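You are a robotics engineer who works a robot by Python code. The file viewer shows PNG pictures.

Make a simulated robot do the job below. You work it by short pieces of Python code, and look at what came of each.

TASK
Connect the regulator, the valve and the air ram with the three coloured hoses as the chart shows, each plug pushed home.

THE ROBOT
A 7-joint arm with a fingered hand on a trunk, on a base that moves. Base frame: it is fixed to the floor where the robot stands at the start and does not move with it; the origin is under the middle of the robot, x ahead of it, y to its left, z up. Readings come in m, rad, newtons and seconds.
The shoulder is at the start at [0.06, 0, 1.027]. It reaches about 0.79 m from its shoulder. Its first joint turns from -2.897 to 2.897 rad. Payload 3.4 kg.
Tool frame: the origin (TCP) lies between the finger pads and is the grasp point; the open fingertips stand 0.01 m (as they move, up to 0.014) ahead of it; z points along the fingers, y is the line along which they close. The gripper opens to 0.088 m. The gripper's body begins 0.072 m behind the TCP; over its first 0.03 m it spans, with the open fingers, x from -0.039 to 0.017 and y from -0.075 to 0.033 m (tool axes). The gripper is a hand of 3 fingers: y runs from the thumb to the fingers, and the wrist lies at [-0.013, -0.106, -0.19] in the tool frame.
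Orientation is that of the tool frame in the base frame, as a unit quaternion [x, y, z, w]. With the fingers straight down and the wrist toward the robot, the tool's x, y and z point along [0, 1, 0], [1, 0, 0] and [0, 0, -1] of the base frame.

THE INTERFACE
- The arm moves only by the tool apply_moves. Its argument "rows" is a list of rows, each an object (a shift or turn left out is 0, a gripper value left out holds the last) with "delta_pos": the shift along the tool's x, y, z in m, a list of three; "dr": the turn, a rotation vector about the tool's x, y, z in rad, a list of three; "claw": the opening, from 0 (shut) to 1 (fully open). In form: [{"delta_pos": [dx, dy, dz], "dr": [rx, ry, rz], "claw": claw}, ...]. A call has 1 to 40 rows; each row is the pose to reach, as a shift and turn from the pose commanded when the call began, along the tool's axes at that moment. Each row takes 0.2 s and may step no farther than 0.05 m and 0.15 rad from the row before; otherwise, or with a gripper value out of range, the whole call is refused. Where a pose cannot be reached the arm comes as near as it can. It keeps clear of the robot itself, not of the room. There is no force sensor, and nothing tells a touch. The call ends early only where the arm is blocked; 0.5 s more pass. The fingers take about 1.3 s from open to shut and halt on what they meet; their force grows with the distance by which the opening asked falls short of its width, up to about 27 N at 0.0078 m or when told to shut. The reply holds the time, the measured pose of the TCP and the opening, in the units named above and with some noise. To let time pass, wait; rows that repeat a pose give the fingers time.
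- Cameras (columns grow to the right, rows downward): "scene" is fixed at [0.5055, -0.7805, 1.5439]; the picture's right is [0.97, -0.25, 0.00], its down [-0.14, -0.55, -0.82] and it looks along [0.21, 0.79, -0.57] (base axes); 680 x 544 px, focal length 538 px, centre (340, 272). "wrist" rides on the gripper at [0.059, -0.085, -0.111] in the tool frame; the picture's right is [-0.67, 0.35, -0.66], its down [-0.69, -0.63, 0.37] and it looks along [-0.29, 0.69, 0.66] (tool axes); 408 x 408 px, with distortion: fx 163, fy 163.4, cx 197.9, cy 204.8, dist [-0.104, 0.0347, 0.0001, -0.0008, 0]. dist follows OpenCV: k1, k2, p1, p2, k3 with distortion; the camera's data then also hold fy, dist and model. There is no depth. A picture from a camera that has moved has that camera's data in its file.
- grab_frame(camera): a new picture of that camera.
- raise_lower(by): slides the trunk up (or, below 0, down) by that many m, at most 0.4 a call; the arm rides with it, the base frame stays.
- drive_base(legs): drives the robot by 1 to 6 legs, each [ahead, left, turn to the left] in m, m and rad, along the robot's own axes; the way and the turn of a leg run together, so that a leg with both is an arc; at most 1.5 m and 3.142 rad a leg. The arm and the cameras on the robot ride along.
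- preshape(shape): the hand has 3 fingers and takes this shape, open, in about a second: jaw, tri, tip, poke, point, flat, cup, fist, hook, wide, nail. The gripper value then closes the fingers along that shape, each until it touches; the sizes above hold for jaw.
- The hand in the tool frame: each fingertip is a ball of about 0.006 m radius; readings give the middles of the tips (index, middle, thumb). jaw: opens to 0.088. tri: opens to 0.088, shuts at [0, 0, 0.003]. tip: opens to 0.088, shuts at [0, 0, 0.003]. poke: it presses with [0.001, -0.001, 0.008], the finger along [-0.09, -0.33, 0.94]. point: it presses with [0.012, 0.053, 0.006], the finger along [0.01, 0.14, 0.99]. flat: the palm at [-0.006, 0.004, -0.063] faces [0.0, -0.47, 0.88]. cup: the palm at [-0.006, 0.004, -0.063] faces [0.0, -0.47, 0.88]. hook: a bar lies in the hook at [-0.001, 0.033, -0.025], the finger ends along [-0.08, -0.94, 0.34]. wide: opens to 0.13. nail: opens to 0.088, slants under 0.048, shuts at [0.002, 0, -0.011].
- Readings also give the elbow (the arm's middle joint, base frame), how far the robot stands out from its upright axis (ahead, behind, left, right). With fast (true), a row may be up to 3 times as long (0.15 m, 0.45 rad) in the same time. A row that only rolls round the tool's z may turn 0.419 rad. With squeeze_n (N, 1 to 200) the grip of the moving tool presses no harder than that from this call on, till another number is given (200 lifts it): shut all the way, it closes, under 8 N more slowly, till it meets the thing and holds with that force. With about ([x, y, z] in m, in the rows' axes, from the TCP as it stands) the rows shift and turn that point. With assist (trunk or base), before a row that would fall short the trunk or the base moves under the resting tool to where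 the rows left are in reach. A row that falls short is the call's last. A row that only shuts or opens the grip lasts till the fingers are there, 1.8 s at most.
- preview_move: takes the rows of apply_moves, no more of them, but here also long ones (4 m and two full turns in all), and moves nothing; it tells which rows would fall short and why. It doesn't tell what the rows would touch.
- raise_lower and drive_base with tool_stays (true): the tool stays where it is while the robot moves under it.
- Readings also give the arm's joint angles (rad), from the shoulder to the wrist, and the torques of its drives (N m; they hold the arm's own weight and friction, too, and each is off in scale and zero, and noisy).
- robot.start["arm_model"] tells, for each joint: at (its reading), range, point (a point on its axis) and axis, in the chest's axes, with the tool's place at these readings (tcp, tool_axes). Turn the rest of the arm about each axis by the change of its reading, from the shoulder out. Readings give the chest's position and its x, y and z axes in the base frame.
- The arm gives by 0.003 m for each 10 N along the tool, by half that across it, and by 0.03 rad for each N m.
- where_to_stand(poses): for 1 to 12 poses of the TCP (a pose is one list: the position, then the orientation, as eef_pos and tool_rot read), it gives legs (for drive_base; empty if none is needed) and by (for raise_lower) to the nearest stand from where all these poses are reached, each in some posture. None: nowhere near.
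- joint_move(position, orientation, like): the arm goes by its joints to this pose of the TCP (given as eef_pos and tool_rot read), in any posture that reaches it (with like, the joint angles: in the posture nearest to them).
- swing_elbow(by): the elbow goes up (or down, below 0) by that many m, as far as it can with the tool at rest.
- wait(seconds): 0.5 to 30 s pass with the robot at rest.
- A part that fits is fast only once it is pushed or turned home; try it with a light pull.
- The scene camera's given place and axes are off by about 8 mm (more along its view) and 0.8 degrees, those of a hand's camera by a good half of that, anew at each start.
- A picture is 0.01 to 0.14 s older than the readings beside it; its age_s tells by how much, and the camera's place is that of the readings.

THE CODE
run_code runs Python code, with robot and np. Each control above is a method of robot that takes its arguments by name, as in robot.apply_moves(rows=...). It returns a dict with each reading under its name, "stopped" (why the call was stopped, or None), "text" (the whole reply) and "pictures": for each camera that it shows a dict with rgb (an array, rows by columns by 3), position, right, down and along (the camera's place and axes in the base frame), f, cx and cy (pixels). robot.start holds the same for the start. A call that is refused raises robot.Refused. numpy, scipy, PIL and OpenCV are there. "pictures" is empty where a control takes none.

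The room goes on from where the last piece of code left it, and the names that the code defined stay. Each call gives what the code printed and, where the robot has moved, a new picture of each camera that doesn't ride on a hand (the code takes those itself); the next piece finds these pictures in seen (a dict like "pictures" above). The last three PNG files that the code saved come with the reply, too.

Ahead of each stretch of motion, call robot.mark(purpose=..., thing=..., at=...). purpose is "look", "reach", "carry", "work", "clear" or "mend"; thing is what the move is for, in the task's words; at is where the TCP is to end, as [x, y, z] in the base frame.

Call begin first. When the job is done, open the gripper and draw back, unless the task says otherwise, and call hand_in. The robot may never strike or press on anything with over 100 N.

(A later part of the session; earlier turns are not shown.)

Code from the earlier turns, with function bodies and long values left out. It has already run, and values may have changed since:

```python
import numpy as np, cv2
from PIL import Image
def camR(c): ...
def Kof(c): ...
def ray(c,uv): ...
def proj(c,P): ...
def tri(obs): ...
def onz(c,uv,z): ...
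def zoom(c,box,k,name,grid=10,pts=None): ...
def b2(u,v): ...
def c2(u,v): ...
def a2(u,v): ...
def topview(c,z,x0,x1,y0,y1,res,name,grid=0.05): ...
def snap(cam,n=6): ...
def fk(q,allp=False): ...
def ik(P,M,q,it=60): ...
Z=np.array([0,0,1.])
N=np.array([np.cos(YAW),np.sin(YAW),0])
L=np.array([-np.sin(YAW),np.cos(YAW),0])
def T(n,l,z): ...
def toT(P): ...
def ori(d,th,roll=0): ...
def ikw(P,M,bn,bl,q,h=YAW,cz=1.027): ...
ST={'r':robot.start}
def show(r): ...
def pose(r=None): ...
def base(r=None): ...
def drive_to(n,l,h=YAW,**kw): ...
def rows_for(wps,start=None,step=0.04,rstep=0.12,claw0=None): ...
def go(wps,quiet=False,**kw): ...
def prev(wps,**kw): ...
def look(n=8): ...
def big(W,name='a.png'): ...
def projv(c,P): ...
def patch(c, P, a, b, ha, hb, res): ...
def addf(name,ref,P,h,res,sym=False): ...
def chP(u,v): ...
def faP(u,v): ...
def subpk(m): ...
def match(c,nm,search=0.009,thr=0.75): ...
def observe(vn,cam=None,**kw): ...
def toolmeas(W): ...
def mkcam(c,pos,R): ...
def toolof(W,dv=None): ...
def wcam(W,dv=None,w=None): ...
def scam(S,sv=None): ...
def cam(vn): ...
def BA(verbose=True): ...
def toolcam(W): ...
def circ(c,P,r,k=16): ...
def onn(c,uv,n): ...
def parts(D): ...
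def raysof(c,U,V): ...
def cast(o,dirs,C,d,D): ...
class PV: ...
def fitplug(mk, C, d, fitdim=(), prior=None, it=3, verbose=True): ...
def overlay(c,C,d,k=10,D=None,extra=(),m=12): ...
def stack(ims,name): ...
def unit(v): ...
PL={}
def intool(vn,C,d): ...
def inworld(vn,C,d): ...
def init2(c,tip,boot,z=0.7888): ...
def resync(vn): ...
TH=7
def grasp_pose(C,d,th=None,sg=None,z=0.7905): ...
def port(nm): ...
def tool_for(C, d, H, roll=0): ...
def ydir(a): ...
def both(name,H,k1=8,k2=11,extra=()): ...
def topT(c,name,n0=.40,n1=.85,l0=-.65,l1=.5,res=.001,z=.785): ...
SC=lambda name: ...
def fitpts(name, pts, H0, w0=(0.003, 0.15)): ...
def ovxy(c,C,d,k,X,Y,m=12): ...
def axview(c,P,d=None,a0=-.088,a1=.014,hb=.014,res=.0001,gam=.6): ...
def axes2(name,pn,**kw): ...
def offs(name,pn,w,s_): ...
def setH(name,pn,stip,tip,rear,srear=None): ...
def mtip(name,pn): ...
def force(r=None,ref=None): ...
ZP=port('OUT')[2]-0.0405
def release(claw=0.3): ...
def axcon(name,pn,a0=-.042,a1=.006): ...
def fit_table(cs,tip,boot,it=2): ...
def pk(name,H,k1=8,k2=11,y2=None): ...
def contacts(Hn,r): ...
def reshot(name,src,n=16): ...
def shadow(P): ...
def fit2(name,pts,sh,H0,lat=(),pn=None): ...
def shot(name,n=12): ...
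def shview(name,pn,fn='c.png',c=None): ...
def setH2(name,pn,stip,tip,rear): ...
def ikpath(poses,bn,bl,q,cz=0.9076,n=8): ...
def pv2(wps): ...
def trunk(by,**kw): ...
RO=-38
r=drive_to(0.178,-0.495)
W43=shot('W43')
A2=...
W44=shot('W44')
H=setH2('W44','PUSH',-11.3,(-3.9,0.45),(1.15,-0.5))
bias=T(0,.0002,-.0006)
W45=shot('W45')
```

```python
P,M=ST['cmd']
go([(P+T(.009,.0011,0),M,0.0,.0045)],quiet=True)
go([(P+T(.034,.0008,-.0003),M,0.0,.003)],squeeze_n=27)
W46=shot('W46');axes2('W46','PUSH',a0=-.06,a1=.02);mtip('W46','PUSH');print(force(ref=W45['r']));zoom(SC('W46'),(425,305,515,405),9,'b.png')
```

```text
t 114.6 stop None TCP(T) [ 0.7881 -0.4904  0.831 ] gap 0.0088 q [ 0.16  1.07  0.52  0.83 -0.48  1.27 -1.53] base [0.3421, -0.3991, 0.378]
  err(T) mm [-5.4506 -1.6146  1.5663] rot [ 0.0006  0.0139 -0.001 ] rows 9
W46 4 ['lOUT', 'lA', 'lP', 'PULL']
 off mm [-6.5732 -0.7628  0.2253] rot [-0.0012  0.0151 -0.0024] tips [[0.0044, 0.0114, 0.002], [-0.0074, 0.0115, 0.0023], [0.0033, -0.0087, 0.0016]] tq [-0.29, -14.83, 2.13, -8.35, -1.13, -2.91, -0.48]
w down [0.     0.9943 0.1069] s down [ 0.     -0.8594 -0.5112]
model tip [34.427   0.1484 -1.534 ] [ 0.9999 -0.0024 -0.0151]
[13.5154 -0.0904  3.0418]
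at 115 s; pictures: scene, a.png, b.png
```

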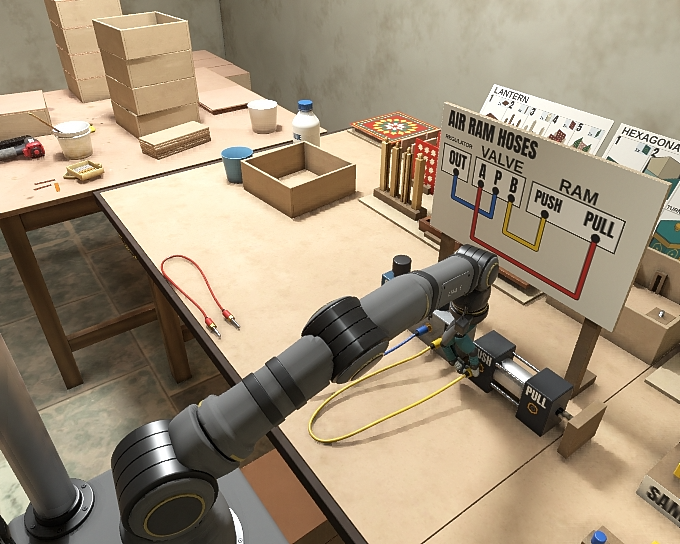

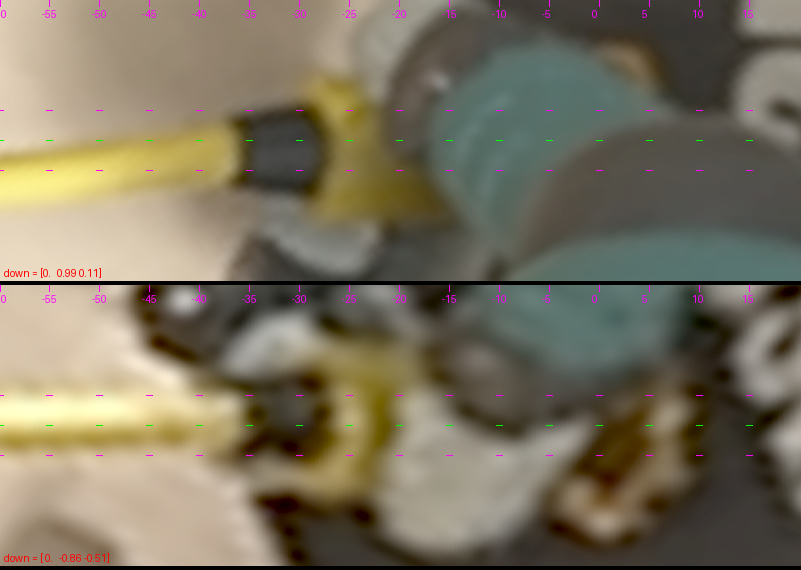

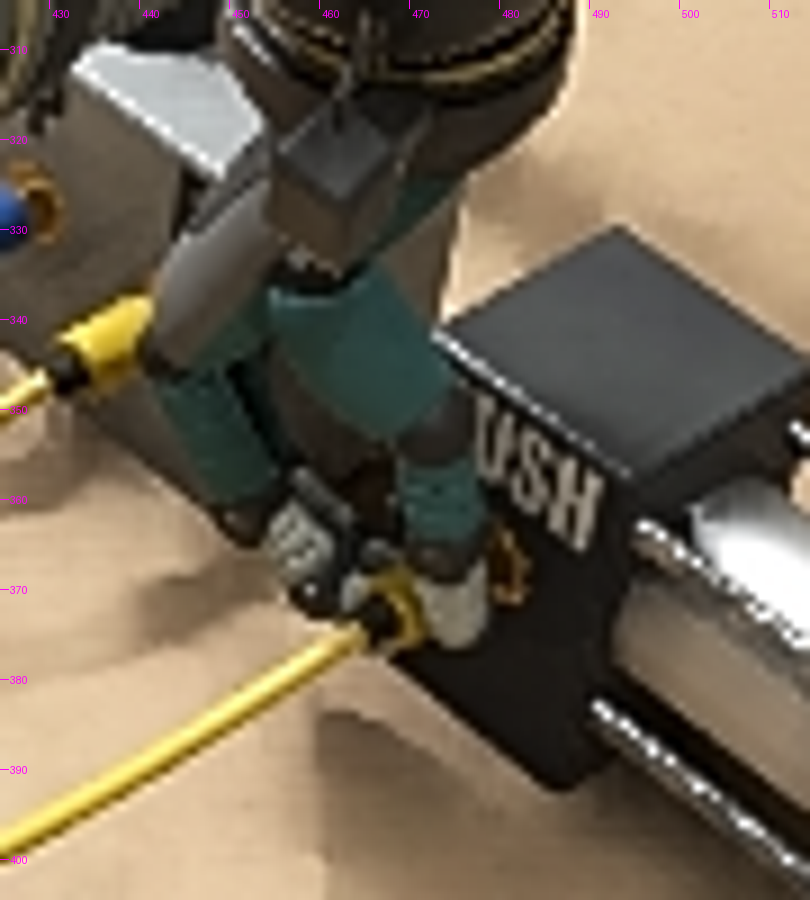

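```python
P,M=ST['cmd']
r1=go([(P+T(.0025,0,0),M,0.0,.002)]);print(force(ref=W45['r']))
W47=shot('W47');axes2('W47','PUSH',a0=-.06,a1=.02);Image.open('a.png').save('b.png')
go([(P+T(-.0085,0,0),M,0.0)],step=0.004)
W48=shot('W48');axes2('W48','PUSH',a0=-.06,a1=.02);print(force(ref=W45['r']))
topT(SC('W48'),'c.png')
```

```text
t 115.4 stop None TCP(T) [ 0.7898 -0.491   0.8299] gap 0.0088 q [ 0.15  1.09  0.52  0.8  -0.48  1.28 -1.53] base [0.3421, -0.3992, 0.378]
  err(T) mm [-6.2712 -2.2626  0.4663] rot [ 0.0006  0.0139 -0.001 ] rows 2
[16.7375  1.2449  1.869 ]
W47 3 ['lA', 'lP', 'PULL']
 off mm [-7.0885 -0.9931  0.1215] rot [-0.0007  0.0153 -0.001 ] tips [[0.0044, 0.0114, 0.002], [-0.0074, 0.0115, 0.0023], [0.0047, -0.0079, 0.0022]] tq [-0.97, -14.83, 2.47, -8.59, -0.96, -3.67, -0.56]
w down [0.     0.994  0.1093] s down [ 0.     -0.8593 -0.5114]
t 116.6 stop None TCP(T) [ 0.7861 -0.4914  0.8294] gap 0.0081 q [ 0.18  1.03  0.52  0.9  -0.48  1.23 -1.52] base [0.3423, -0.3991, 0.378]
  err(T) mm [ 1.038  -2.6606 -0.0337] rot [-0.0003  0.0032 -0.0016] rows 3
W48 3 ['lA', 'lP', 'PULL']
 off mm [ 0.1203 -2.2981 -0.5677] rot [-0.0014  0.0047 -0.0021] tips [[0.0097, 0.0082, 0.0033], [-0.0079, 0.0104, 0.0027], [0.002, -0.0083, 0.0016]] tq [-1.03, -12.54, 2.93, -3.86, 0.8, -0.2, 0.04]
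w down [-0.      0.993   0.1185] s down [ 0.     -0.8594 -0.5114]
[-0.856   3.2963  1.1323]
at 117 s; pictures: scene, b.png, a.png, c.png
```

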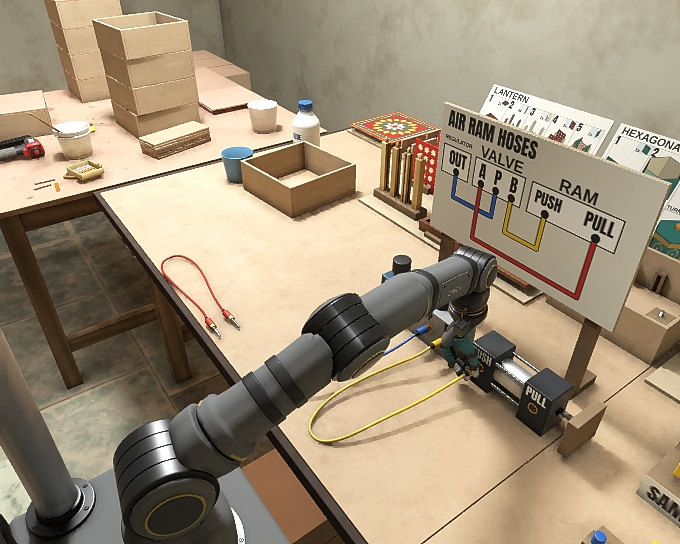

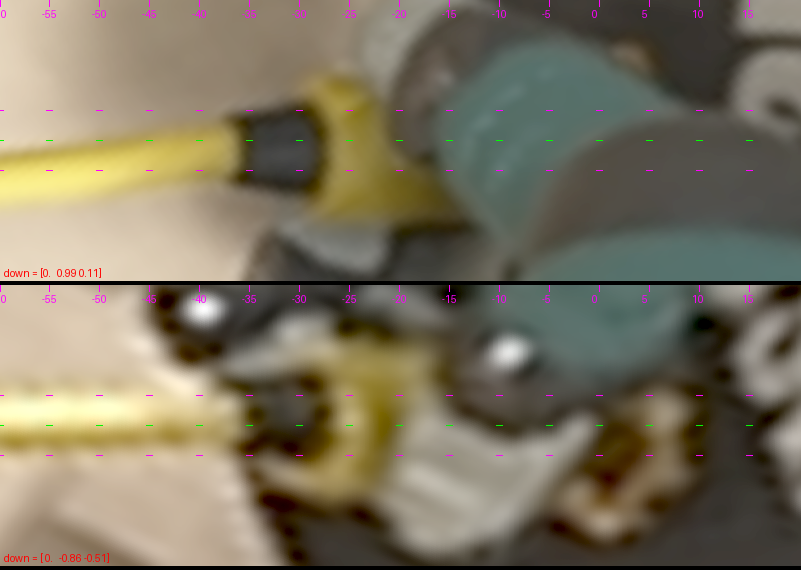

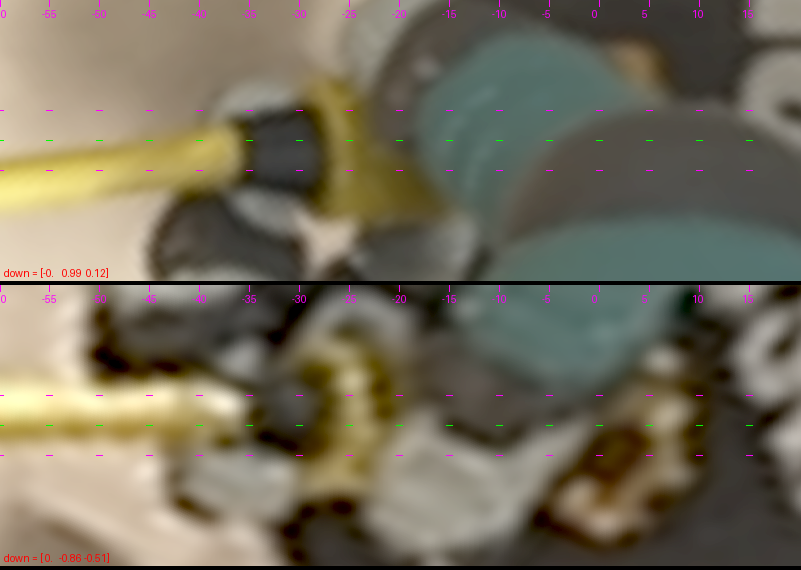

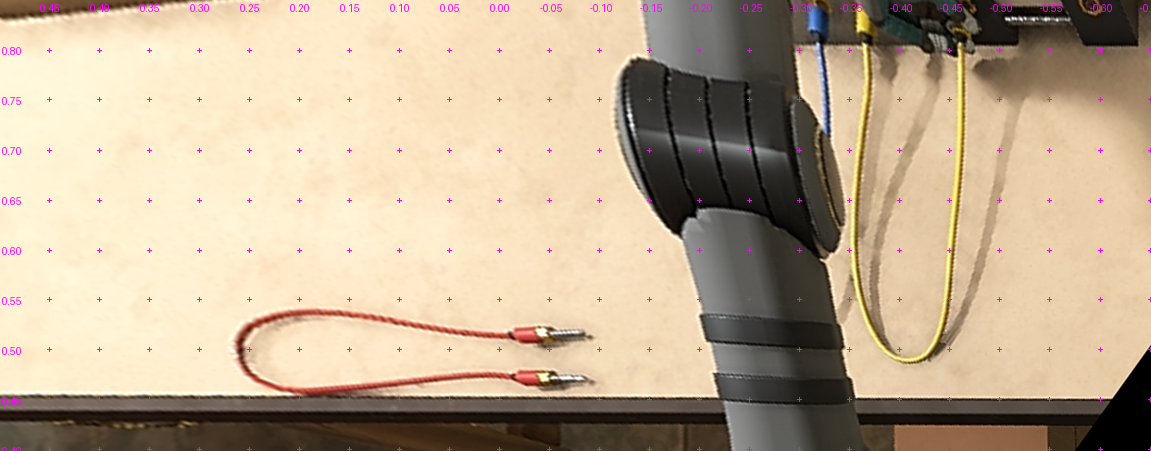

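```python
P,M=ST['cmd']
go([(P+T(-.0028,-.0007,0),M,0.0)],step=0.003)
W49=shot('W49');axes2('W49','PUSH',a0=-.06,a1=.02);print(force(ref=W45['r']))
c=SC('W49');ims=[]
cw=cam('W39');cw2=cam('W40')
for nm,tip,boot in[('rfar',(238.5,325.8),(221.8,308.8)),('rnear',(219.5,335.3),(204.7,316.3))]:
    C,d=init2(c,tip,boot,ZP);PL[nm]=(C,d);print(nm,toT(C),np.degrees(np.arctan2(d@L,d@N)));ims.append(np.hstack([overlay(c,C,d,8,m=10)]));ims.append(overlay(cw2,C,d,6,m=8))
stack(ims,'b.png')
```

```text
t 117.4 stop None TCP(T) [ 0.781  -0.4965  0.8274] gap 0.0067 q [ 0.19  1.02  0.52  0.94 -0.48  1.22 -1.51] base [0.3421, -0.3992, 0.378]
  err(T) mm [-1.2075 -6.9808 -2.0337] rot [-0.0033  0.0098 -0.0082] rows 1
W49 3 ['lA', 'lP', 'PULL']
 off mm [-1.7136 -6.3535 -2.4606] rot [-0.0049  0.0101 -0.0061] tips [[0.0047, 0.0043, 0.0008], [-0.0085, 0.01, 0.0036], [-0.0007, -0.0039, -0.0002]] tq [-3.24, -15.44, 5.29, -5.77, 1.42, -1.35, -0.1]
w down [-0.      0.9889  0.1484] s down [ 0.     -0.8594 -0.5112]
[3.4541 7.8976 5.3605]
rfar [ 0.5144 -0.0488  0.7897] -87.08966364509524
rnear [ 0.4707 -0.0509  0.7897] -90.53975853649571
at 117 s; pictures: scene, a.png, b.png
```

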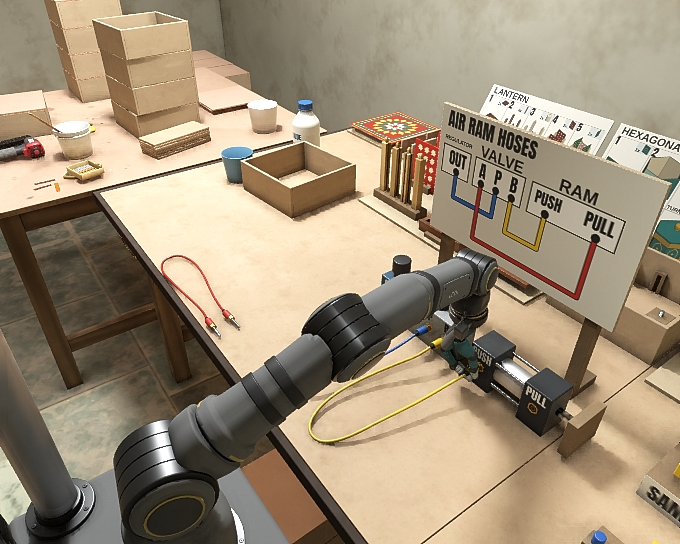

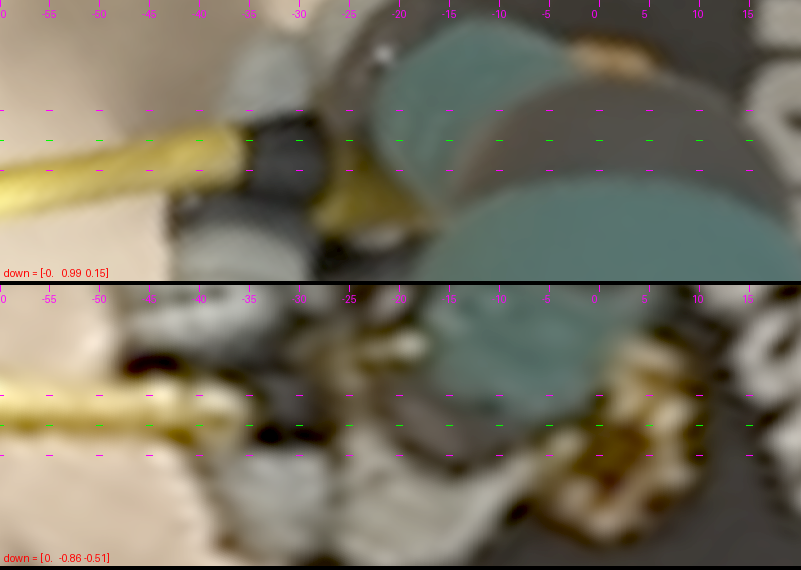

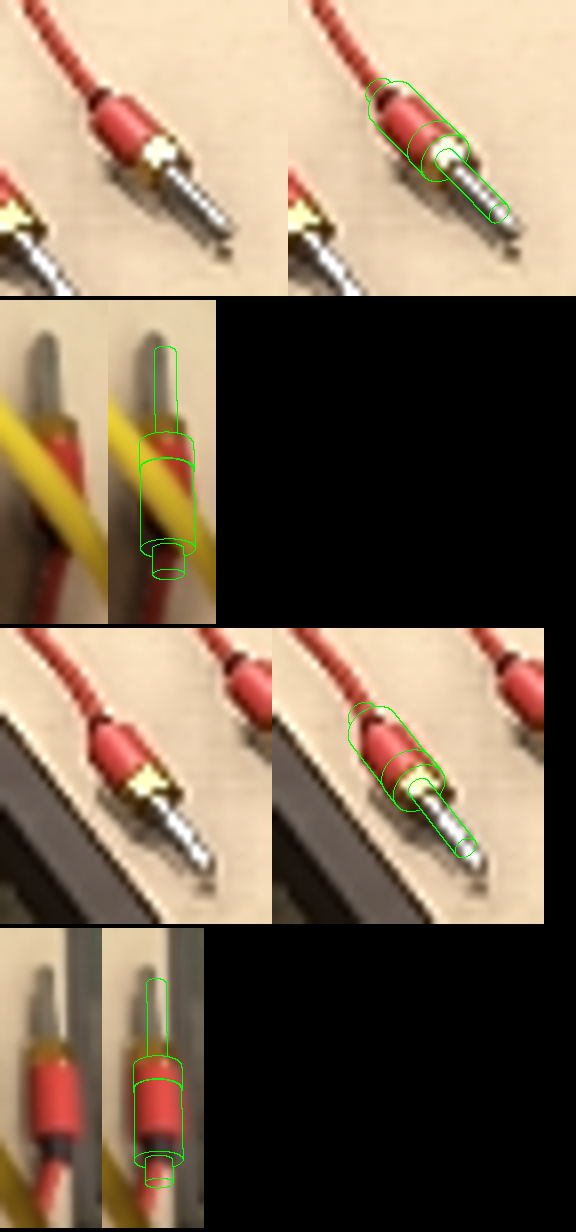

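```python
robot.mark(purpose='clear',thing='yellow hose plug in ram PUSH',at=list(T(.76,-.47,.87)))
P,M=ST['cmd']
go([(P+T(0,.0005,.001),M,0.36)])
W50=shot('W50');axes2('W50','PUSH',a0=-.06,a1=.02);print(force(ref=W45['r']))
```

```text
t 118.3 stop None TCP(T) [ 0.782  -0.4887  0.8312] gap 0.0306 q [ 0.18  1.02  0.52  0.93 -0.48  1.22 -1.51] base [0.3422, -0.3989, 0.378]
  err(T) mm [-0.2442  0.2936  0.7663] rot [-0.0001  0.0044 -0.004 ] rows 1
W50 4 ['lOUT', 'lA', 'lP', 'PULL']
 off mm [-0.6254 -0.3478  0.1595] rot [-0.0012  0.0053 -0.0029] tips [[0.0053, 0.0242, 0.0035], [-0.0089, 0.0225, 0.0036], [0.0003, -0.0233, 0.0021]] tq [0.31, -12.45, 1.88, -3.73, 0.05, -0.09, 0.01]
w down [0.     0.9945 0.1044] s down [-0.     -0.8596 -0.511 ]
[-0.5668  0.3164  0.4382]
at 118 s; pictures: scene, a.png
```

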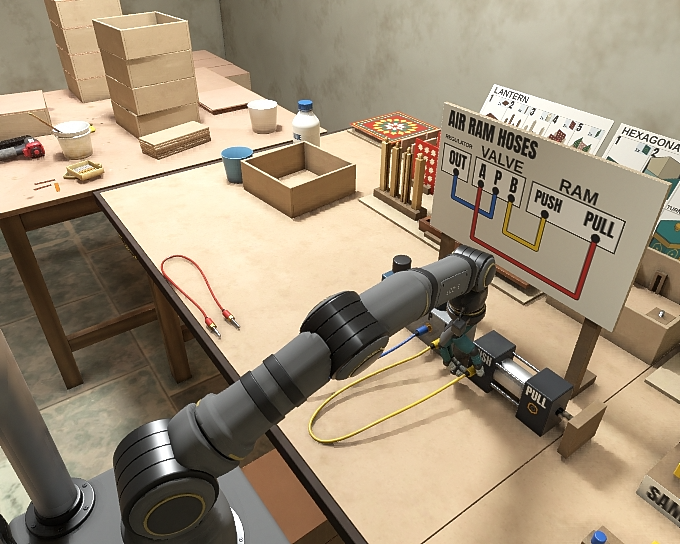

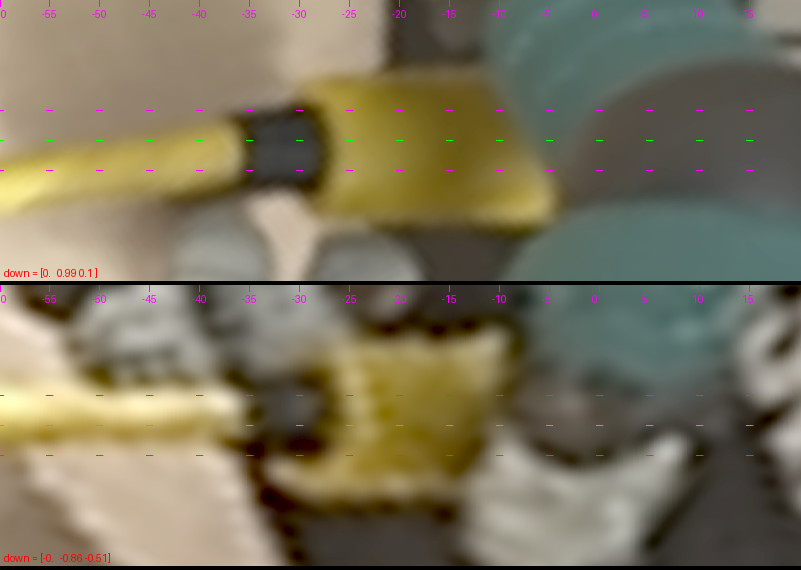

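```python
for k in('rfar','rnear'): PL[k]=(PL[k][0]+PL[k][1]*0.005,PL[k][1])
resync('W50')
P,M=ST['cmd']
rel=[(P-M[:,2]*0.014-N*.003,M,.34),(P-M[:,2]*0.04-N*0.02,M,.3)]
G=grasp_pose(*PL['rfar'])
mid=(T(.65,-.27,.92),ori(ydir(-42),TH,-15),0.29)
Q1=grasp_pose(T(.675,-.02,ZP),ydir(-57))
pv2(rel+[mid,(G[0]+Z*0.05,G[1]),G,Q1])
go(rel)
robot.mark(purpose='reach',thing='red hose plug',at=list(G[0]))
go([mid,(G[0]+Z*0.05,G[1],0.29)],step=0.045)
W51=shot('W51');big(W51,'c.png')
stack([overlay(cam('W51'),*PL['rfar'],8),overlay(cam('W51'),*PL['rnear'],7)],'b.png')
c=SC('W51');stack([axview(c,port(p_),a0=-.06,a1=.02)[0] for p_ in('P','B','PUSH')],'a.png')
```

```text
12 every row is in reach

t 119.4 stop None TCP(T) [ 0.7543 -0.4668  0.862 ] gap 0.0272 q [ 0.22  0.87  0.59  1.12 -0.49  1.21 -1.42] base [0.3422, -0.3991, 0.378]
  err(T) mm [-0.329  -1.2463 -0.0327] rot [ 0.0017 -0.0015 -0.0035] rows 2
t 123.1 stop None TCP(T) [ 0.5159 -0.0322  0.8429] gap 0.0251 q [-1.08  0.79  0.19  1.29 -0.9   1.08  1.58] base [0.3422, -0.3991, 0.378]
  err(T) mm [1.9242 1.7807 2.4   ] rot [ 0.0033 -0.0006  0.0008] rows 15
W51 2 ['bl', 'rl']
 off mm [1.3214 1.6827 1.9497] rot [ 0.004  -0.0008  0.0001] tips [[0.0052, 0.0193, 0.0024], [-0.0092, 0.0198, 0.0034], [-0.0001, -0.0203, 0.0036]] tq [-0.14, -11.09, 0.29, -4.55, -0.58, 0.05, 0.03]
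at 123 s; pictures: scene, c.png, b.png, a.png
```

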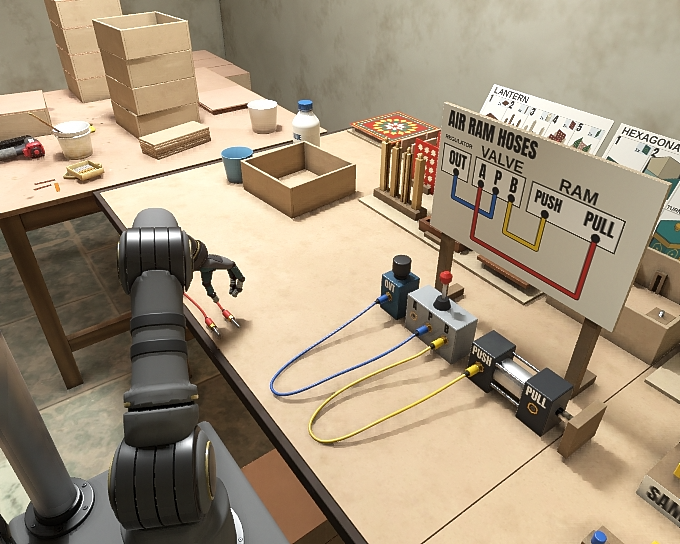

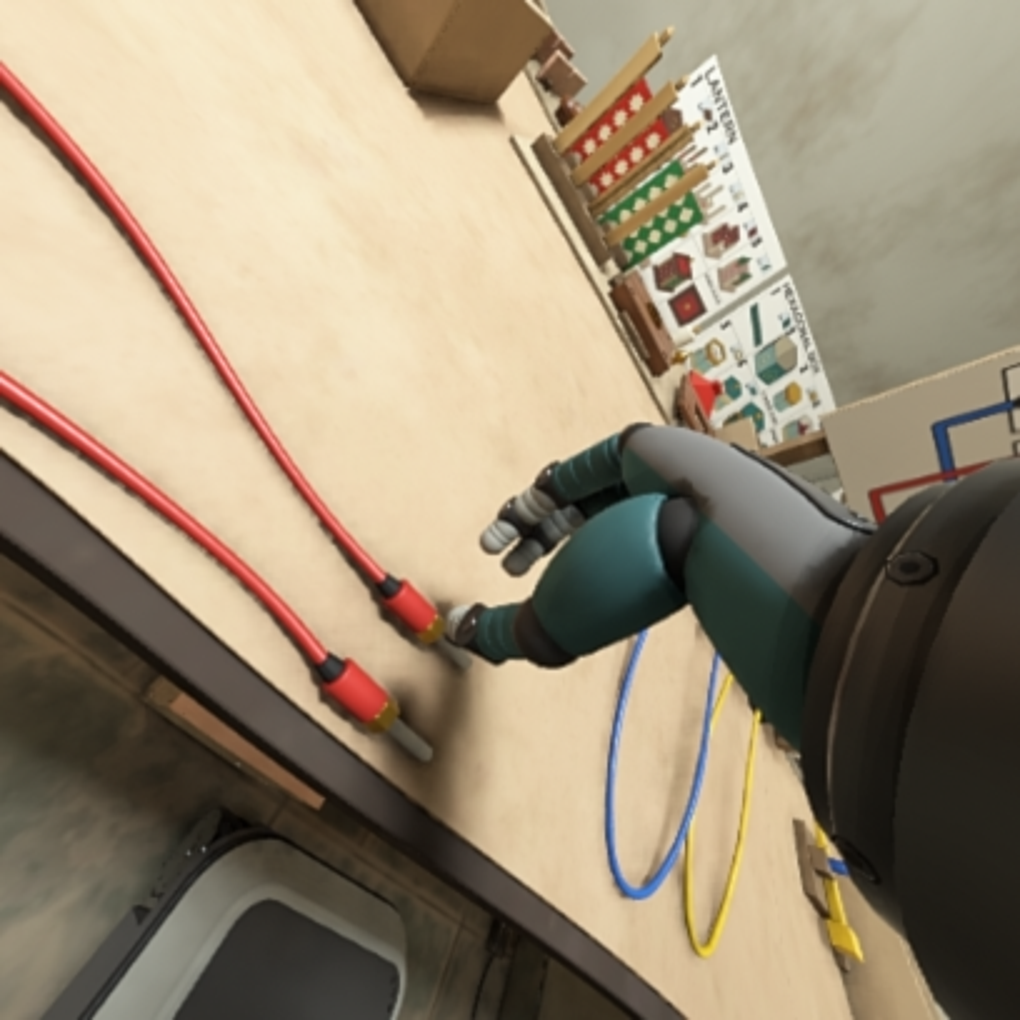

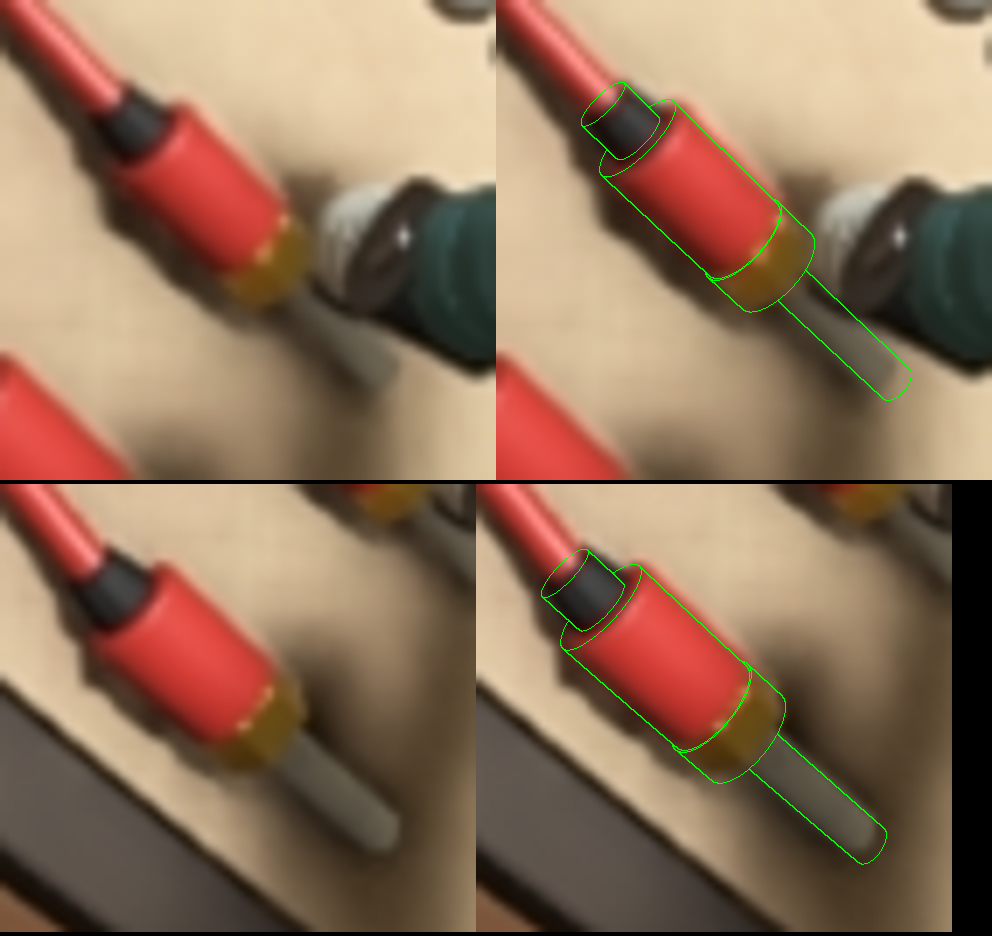

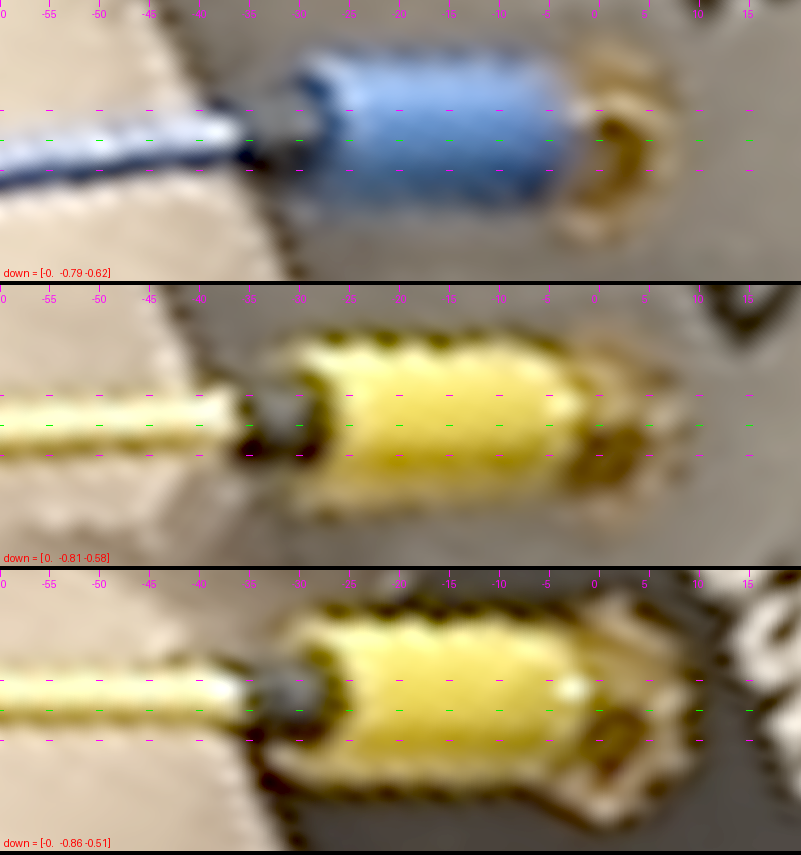

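```python
resync('W51')
C,d=PL['rfar'];C=C+N*.0005
G=grasp_pose(C,d,sg=-.0185,z=0.7900)
go([(G[0]+Z*0.02,G[1],0.29),(G[0]+Z*0.007,G[1],0.29),(G[0],G[1],0.29),(G[0],G[1],0.29),(G[0],G[1],0.0)],squeeze_n=14)
W52=shot('W52')
H=intool('W52',C,d);print(H);both('W52',H)
```

```text
t 125.0 stop None TCP(T) [ 0.5141 -0.036   0.791 ] gap 0.0068 q [-1.08  0.88  0.19  1.32 -0.97  1.01  1.68] base [0.3422, -0.3991, 0.378]
  err(T) mm [-0.4185 -1.031   1.    ] rot [ 0.0013 -0.0045  0.001 ] rows 5
W52 1 ['rl']
 off mm [-0.9964 -0.9986  1.4229] rot [ 0.0018 -0.006   0.0014] tips [[0.0054, 0.0116, 0.0046], [-0.0093, 0.012, 0.004], [-0.0005, -0.0129, 0.0036]] tq [-0.42, -9.49, 1.18, -2.57, 0.35, -0.05, 0.0]
(array([-0.0176,  0.0007,  0.0038]), array([-0.9927, -0.0013,  0.1203]))
at 125 s; pictures: scene, b.png
```

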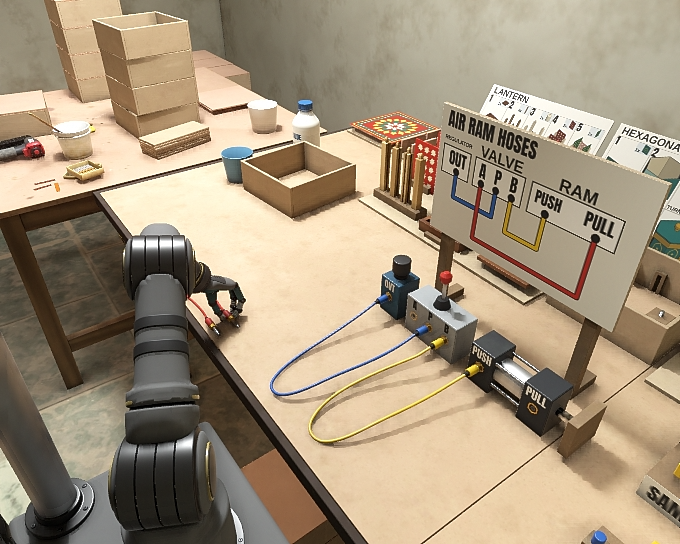

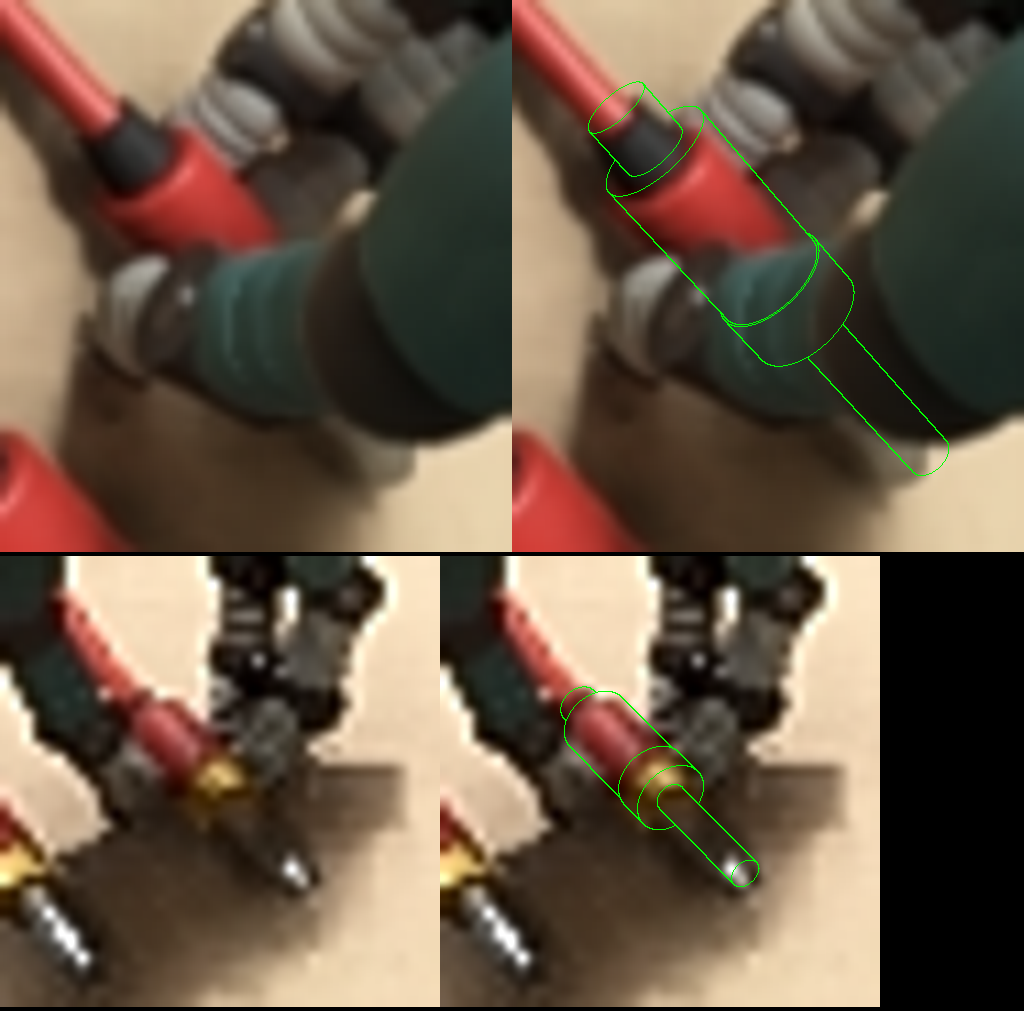

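```python
H=(np.array([-0.019,-0.0008,0.0045]),unit([-0.992,-0.02,0.125]))
apex=T(.497,.255,0)
def oncirc(a,z,R=.31): return tool_for(apex+ydir(a)*R+Z*z,ydir(a),H)
P,M=ST['cmd']
end=oncirc(-56,ZP+.0015);print(toT(end[0]))
robot.mark(purpose='carry',thing='red hose plug away from the table edge',at=list(end[0]))
wp=[(P+Z*.008,M,0),oncirc(-79,.803),oncirc(-70,.805),oncirc(-61,.803),oncirc(-56,.798),end]
pv2(wp)
go(wp,step=0.03)
W53=shot('W53');big(W53,'c.png');topT(SC('W53'),'a.png',n1=.9);both('W53',H)
```

```text
[0.6598 0.0143 0.7933]
6 every row is in reach

t 127.5 stop None TCP(T) [0.6596 0.0133 0.7942] gap 0.009 q [-0.8   1.24  0.38  0.68 -0.91  0.77  0.69] base [0.3422, -0.3991, 0.378]
  err(T) mm [-0.2038 -1.0021  0.8614] rot [ 0.0009 -0.006  -0.0002] rows 9
W53 1 ['lOUT']
 off mm [-0.9154 -0.859   0.2065] rot [ 0.0005 -0.0064 -0.0017] tips [[0.0061, 0.0101, 0.0018], [-0.0102, 0.0122, 0.0028], [-0.0005, -0.0116, 0.0032]] tq [-0.13, -12.95, 0.99, -4.8, -0.33, -0.38, 0.08]
at 127 s; pictures: scene, c.png, a.png, b.png
```

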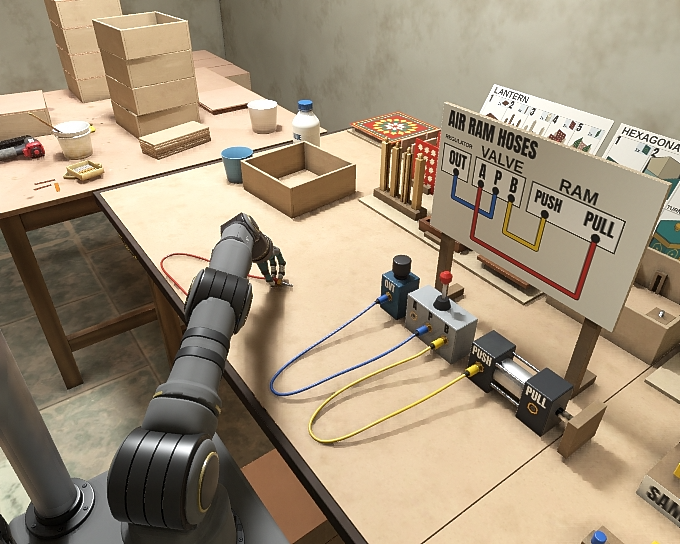

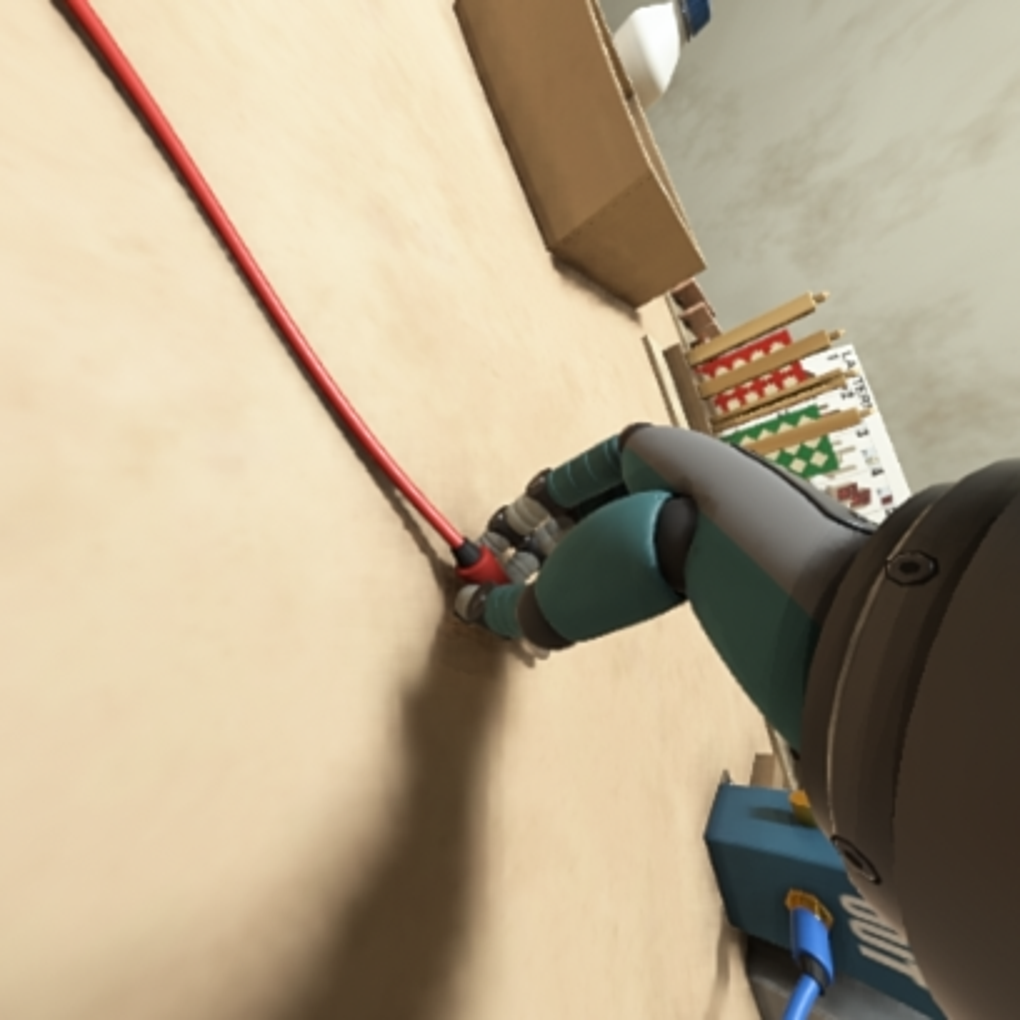

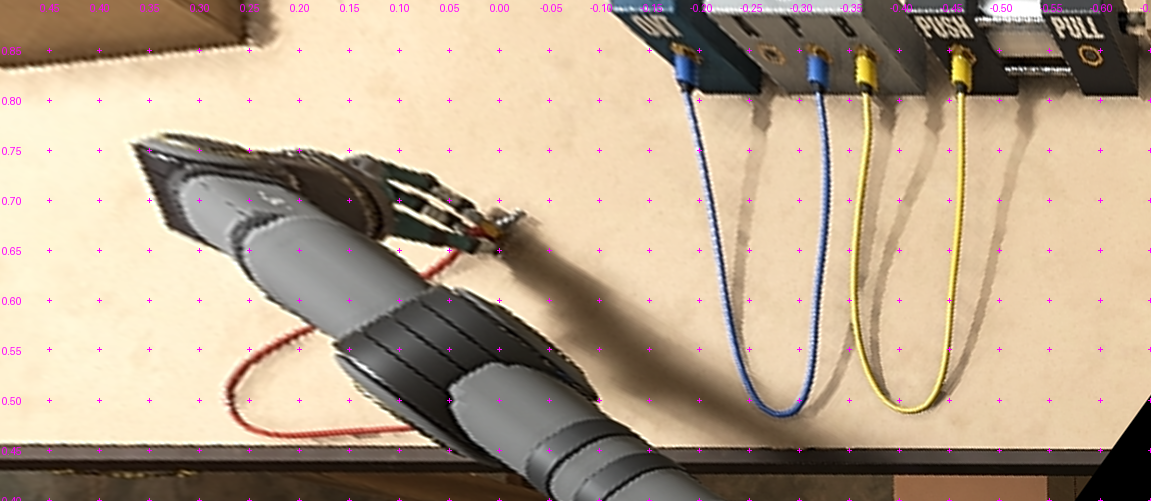

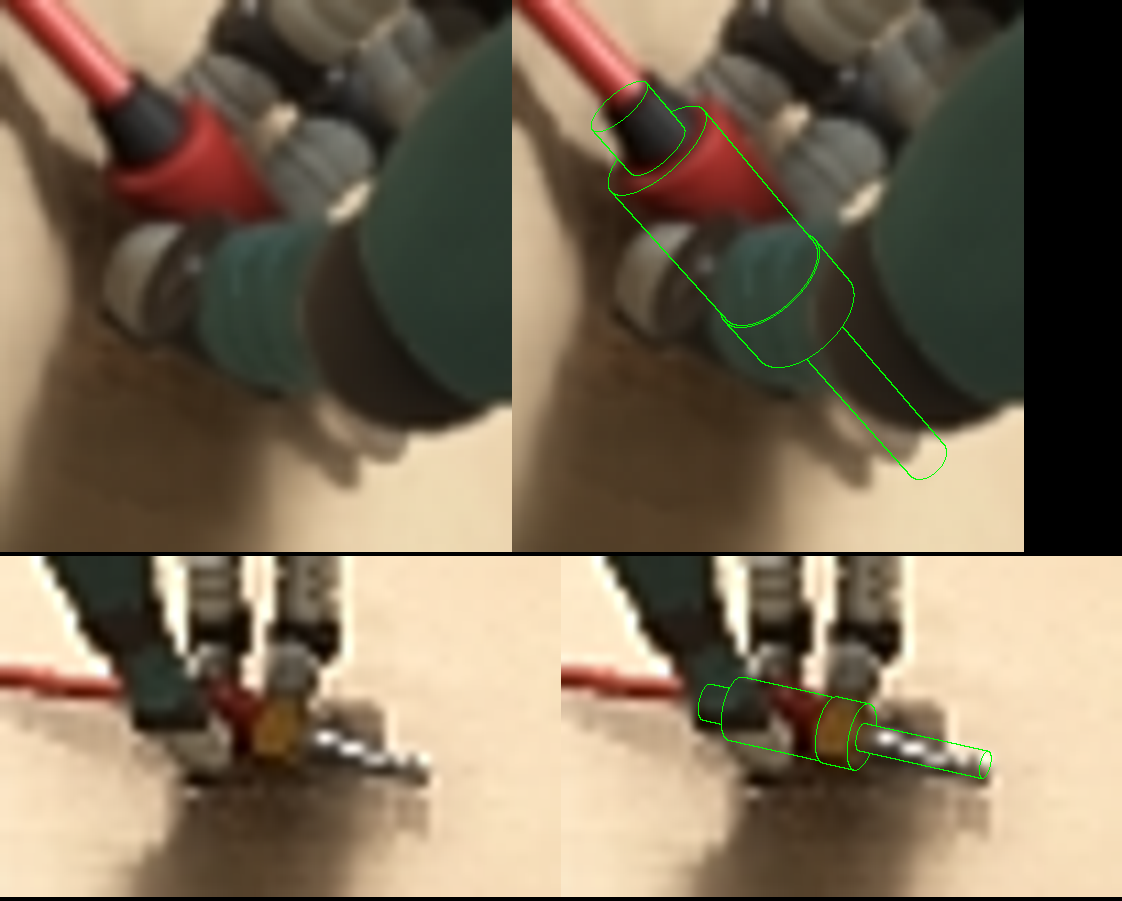

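```python
import inspect
S=snap('scene',8)
Image.fromarray(S['rgb']).resize((1360,1088),Image.BICUBIC).save('a.png')
topT(scam(S),'b.png',n0=.40,n1=.90,l0=-.70,l1=.35,res=.001)
print(ST['r'].keys())
```

```text
dict_keys(['stopped', 'text', 'clock', 'eef_pos', 'tool_rot', 'finger_gap', 'shape', 'fingertips', 'joint angles', 'joint torques', 'elbow', "joints allow a turn about the tool's z of", 'trunk travel left (down, up)', 'robot x, y, heading', 'stands out', 'chest position', 'chest axes', 'pictures'])
at 127 s; pictures: a.png, b.png
```

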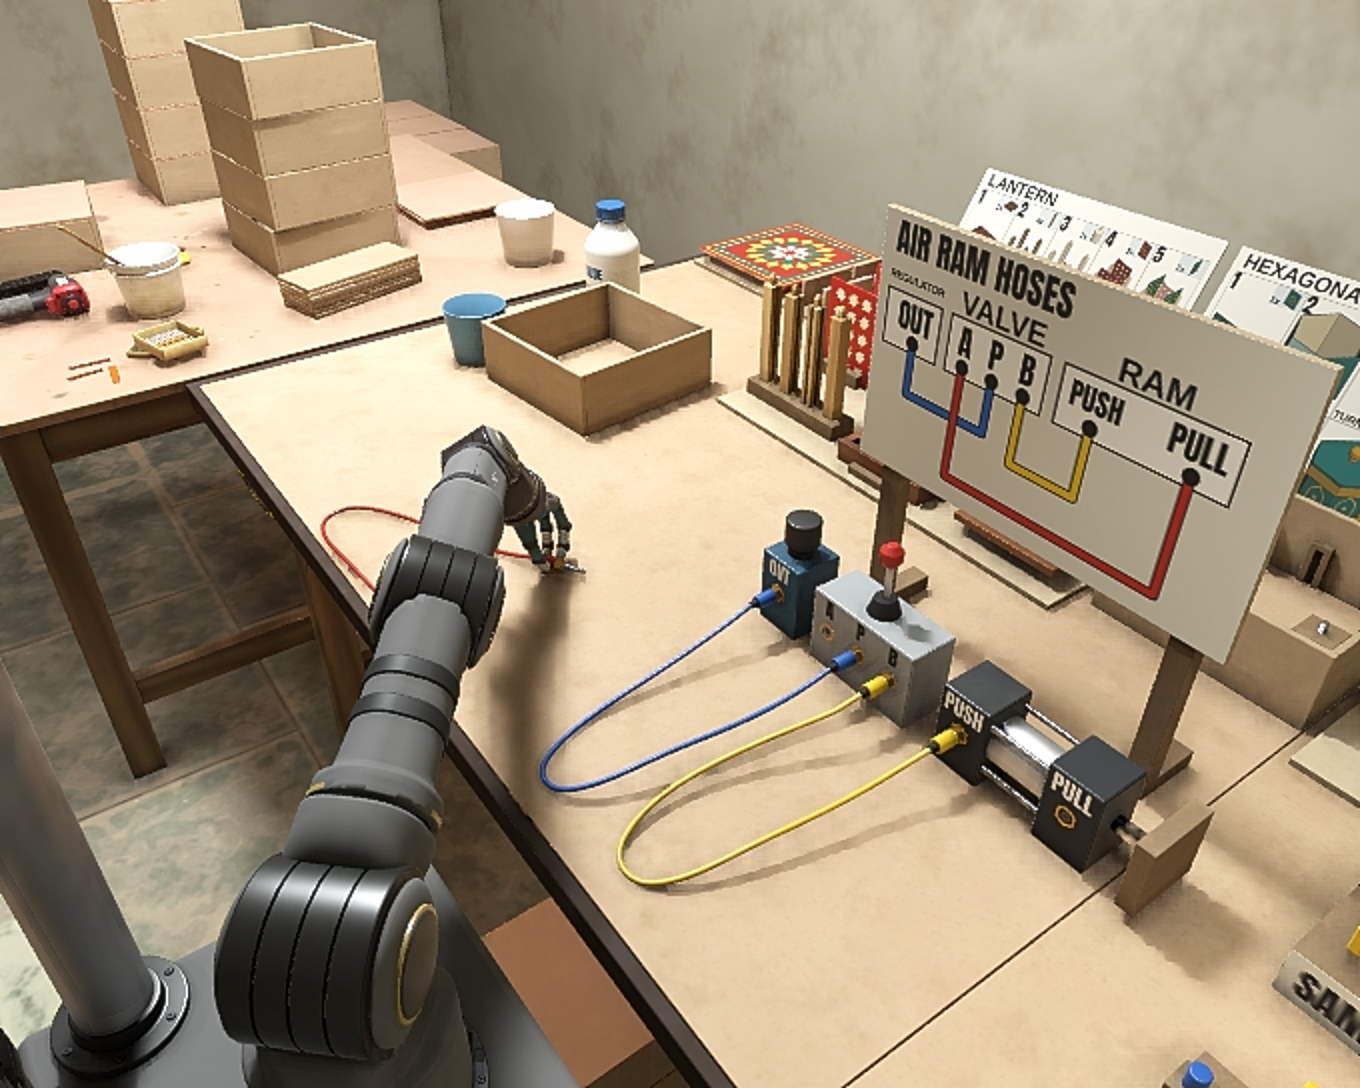

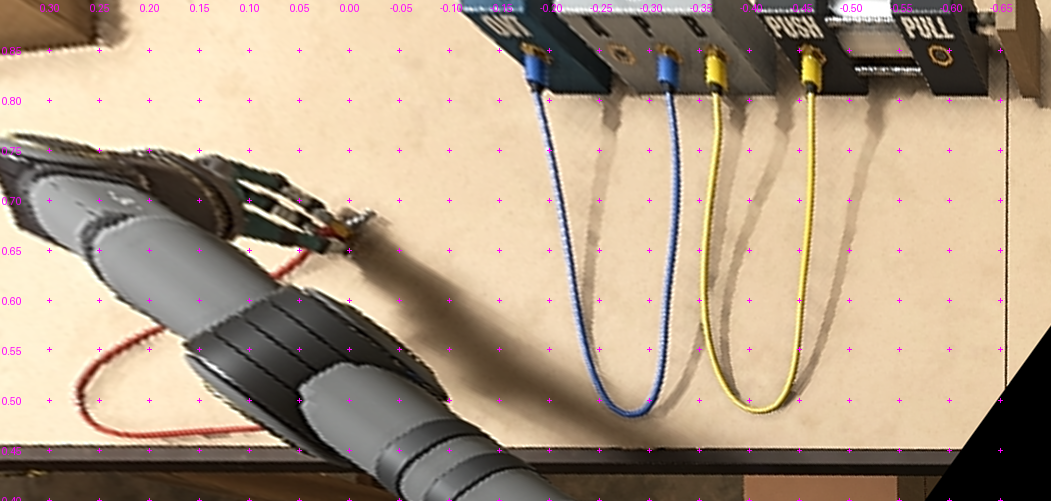

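```python
c=cam('W53')
Image.fromarray(c['rgb']).resize((1224,1224),Image.BICUBIC).save('a.png')
print(projv(c,PL['rnear'][0]))
print(toT(ST['cmd'][0]),ST['claw'],ST['r']['joint angles'],ST['r']['robot x, y, heading'],ST['r']['trunk travel left (down, up)'])
```

```text
[-1.4149e+15  1.5270e+15]
[0.6598 0.0143 0.7933] 0 [-0.803, 1.243, 0.379, 0.675, -0.906, 0.773, 0.693] [0.3422, -0.3991, 0.378] [-0.465, 0.125]
at 127 s; pictures: a.png
```

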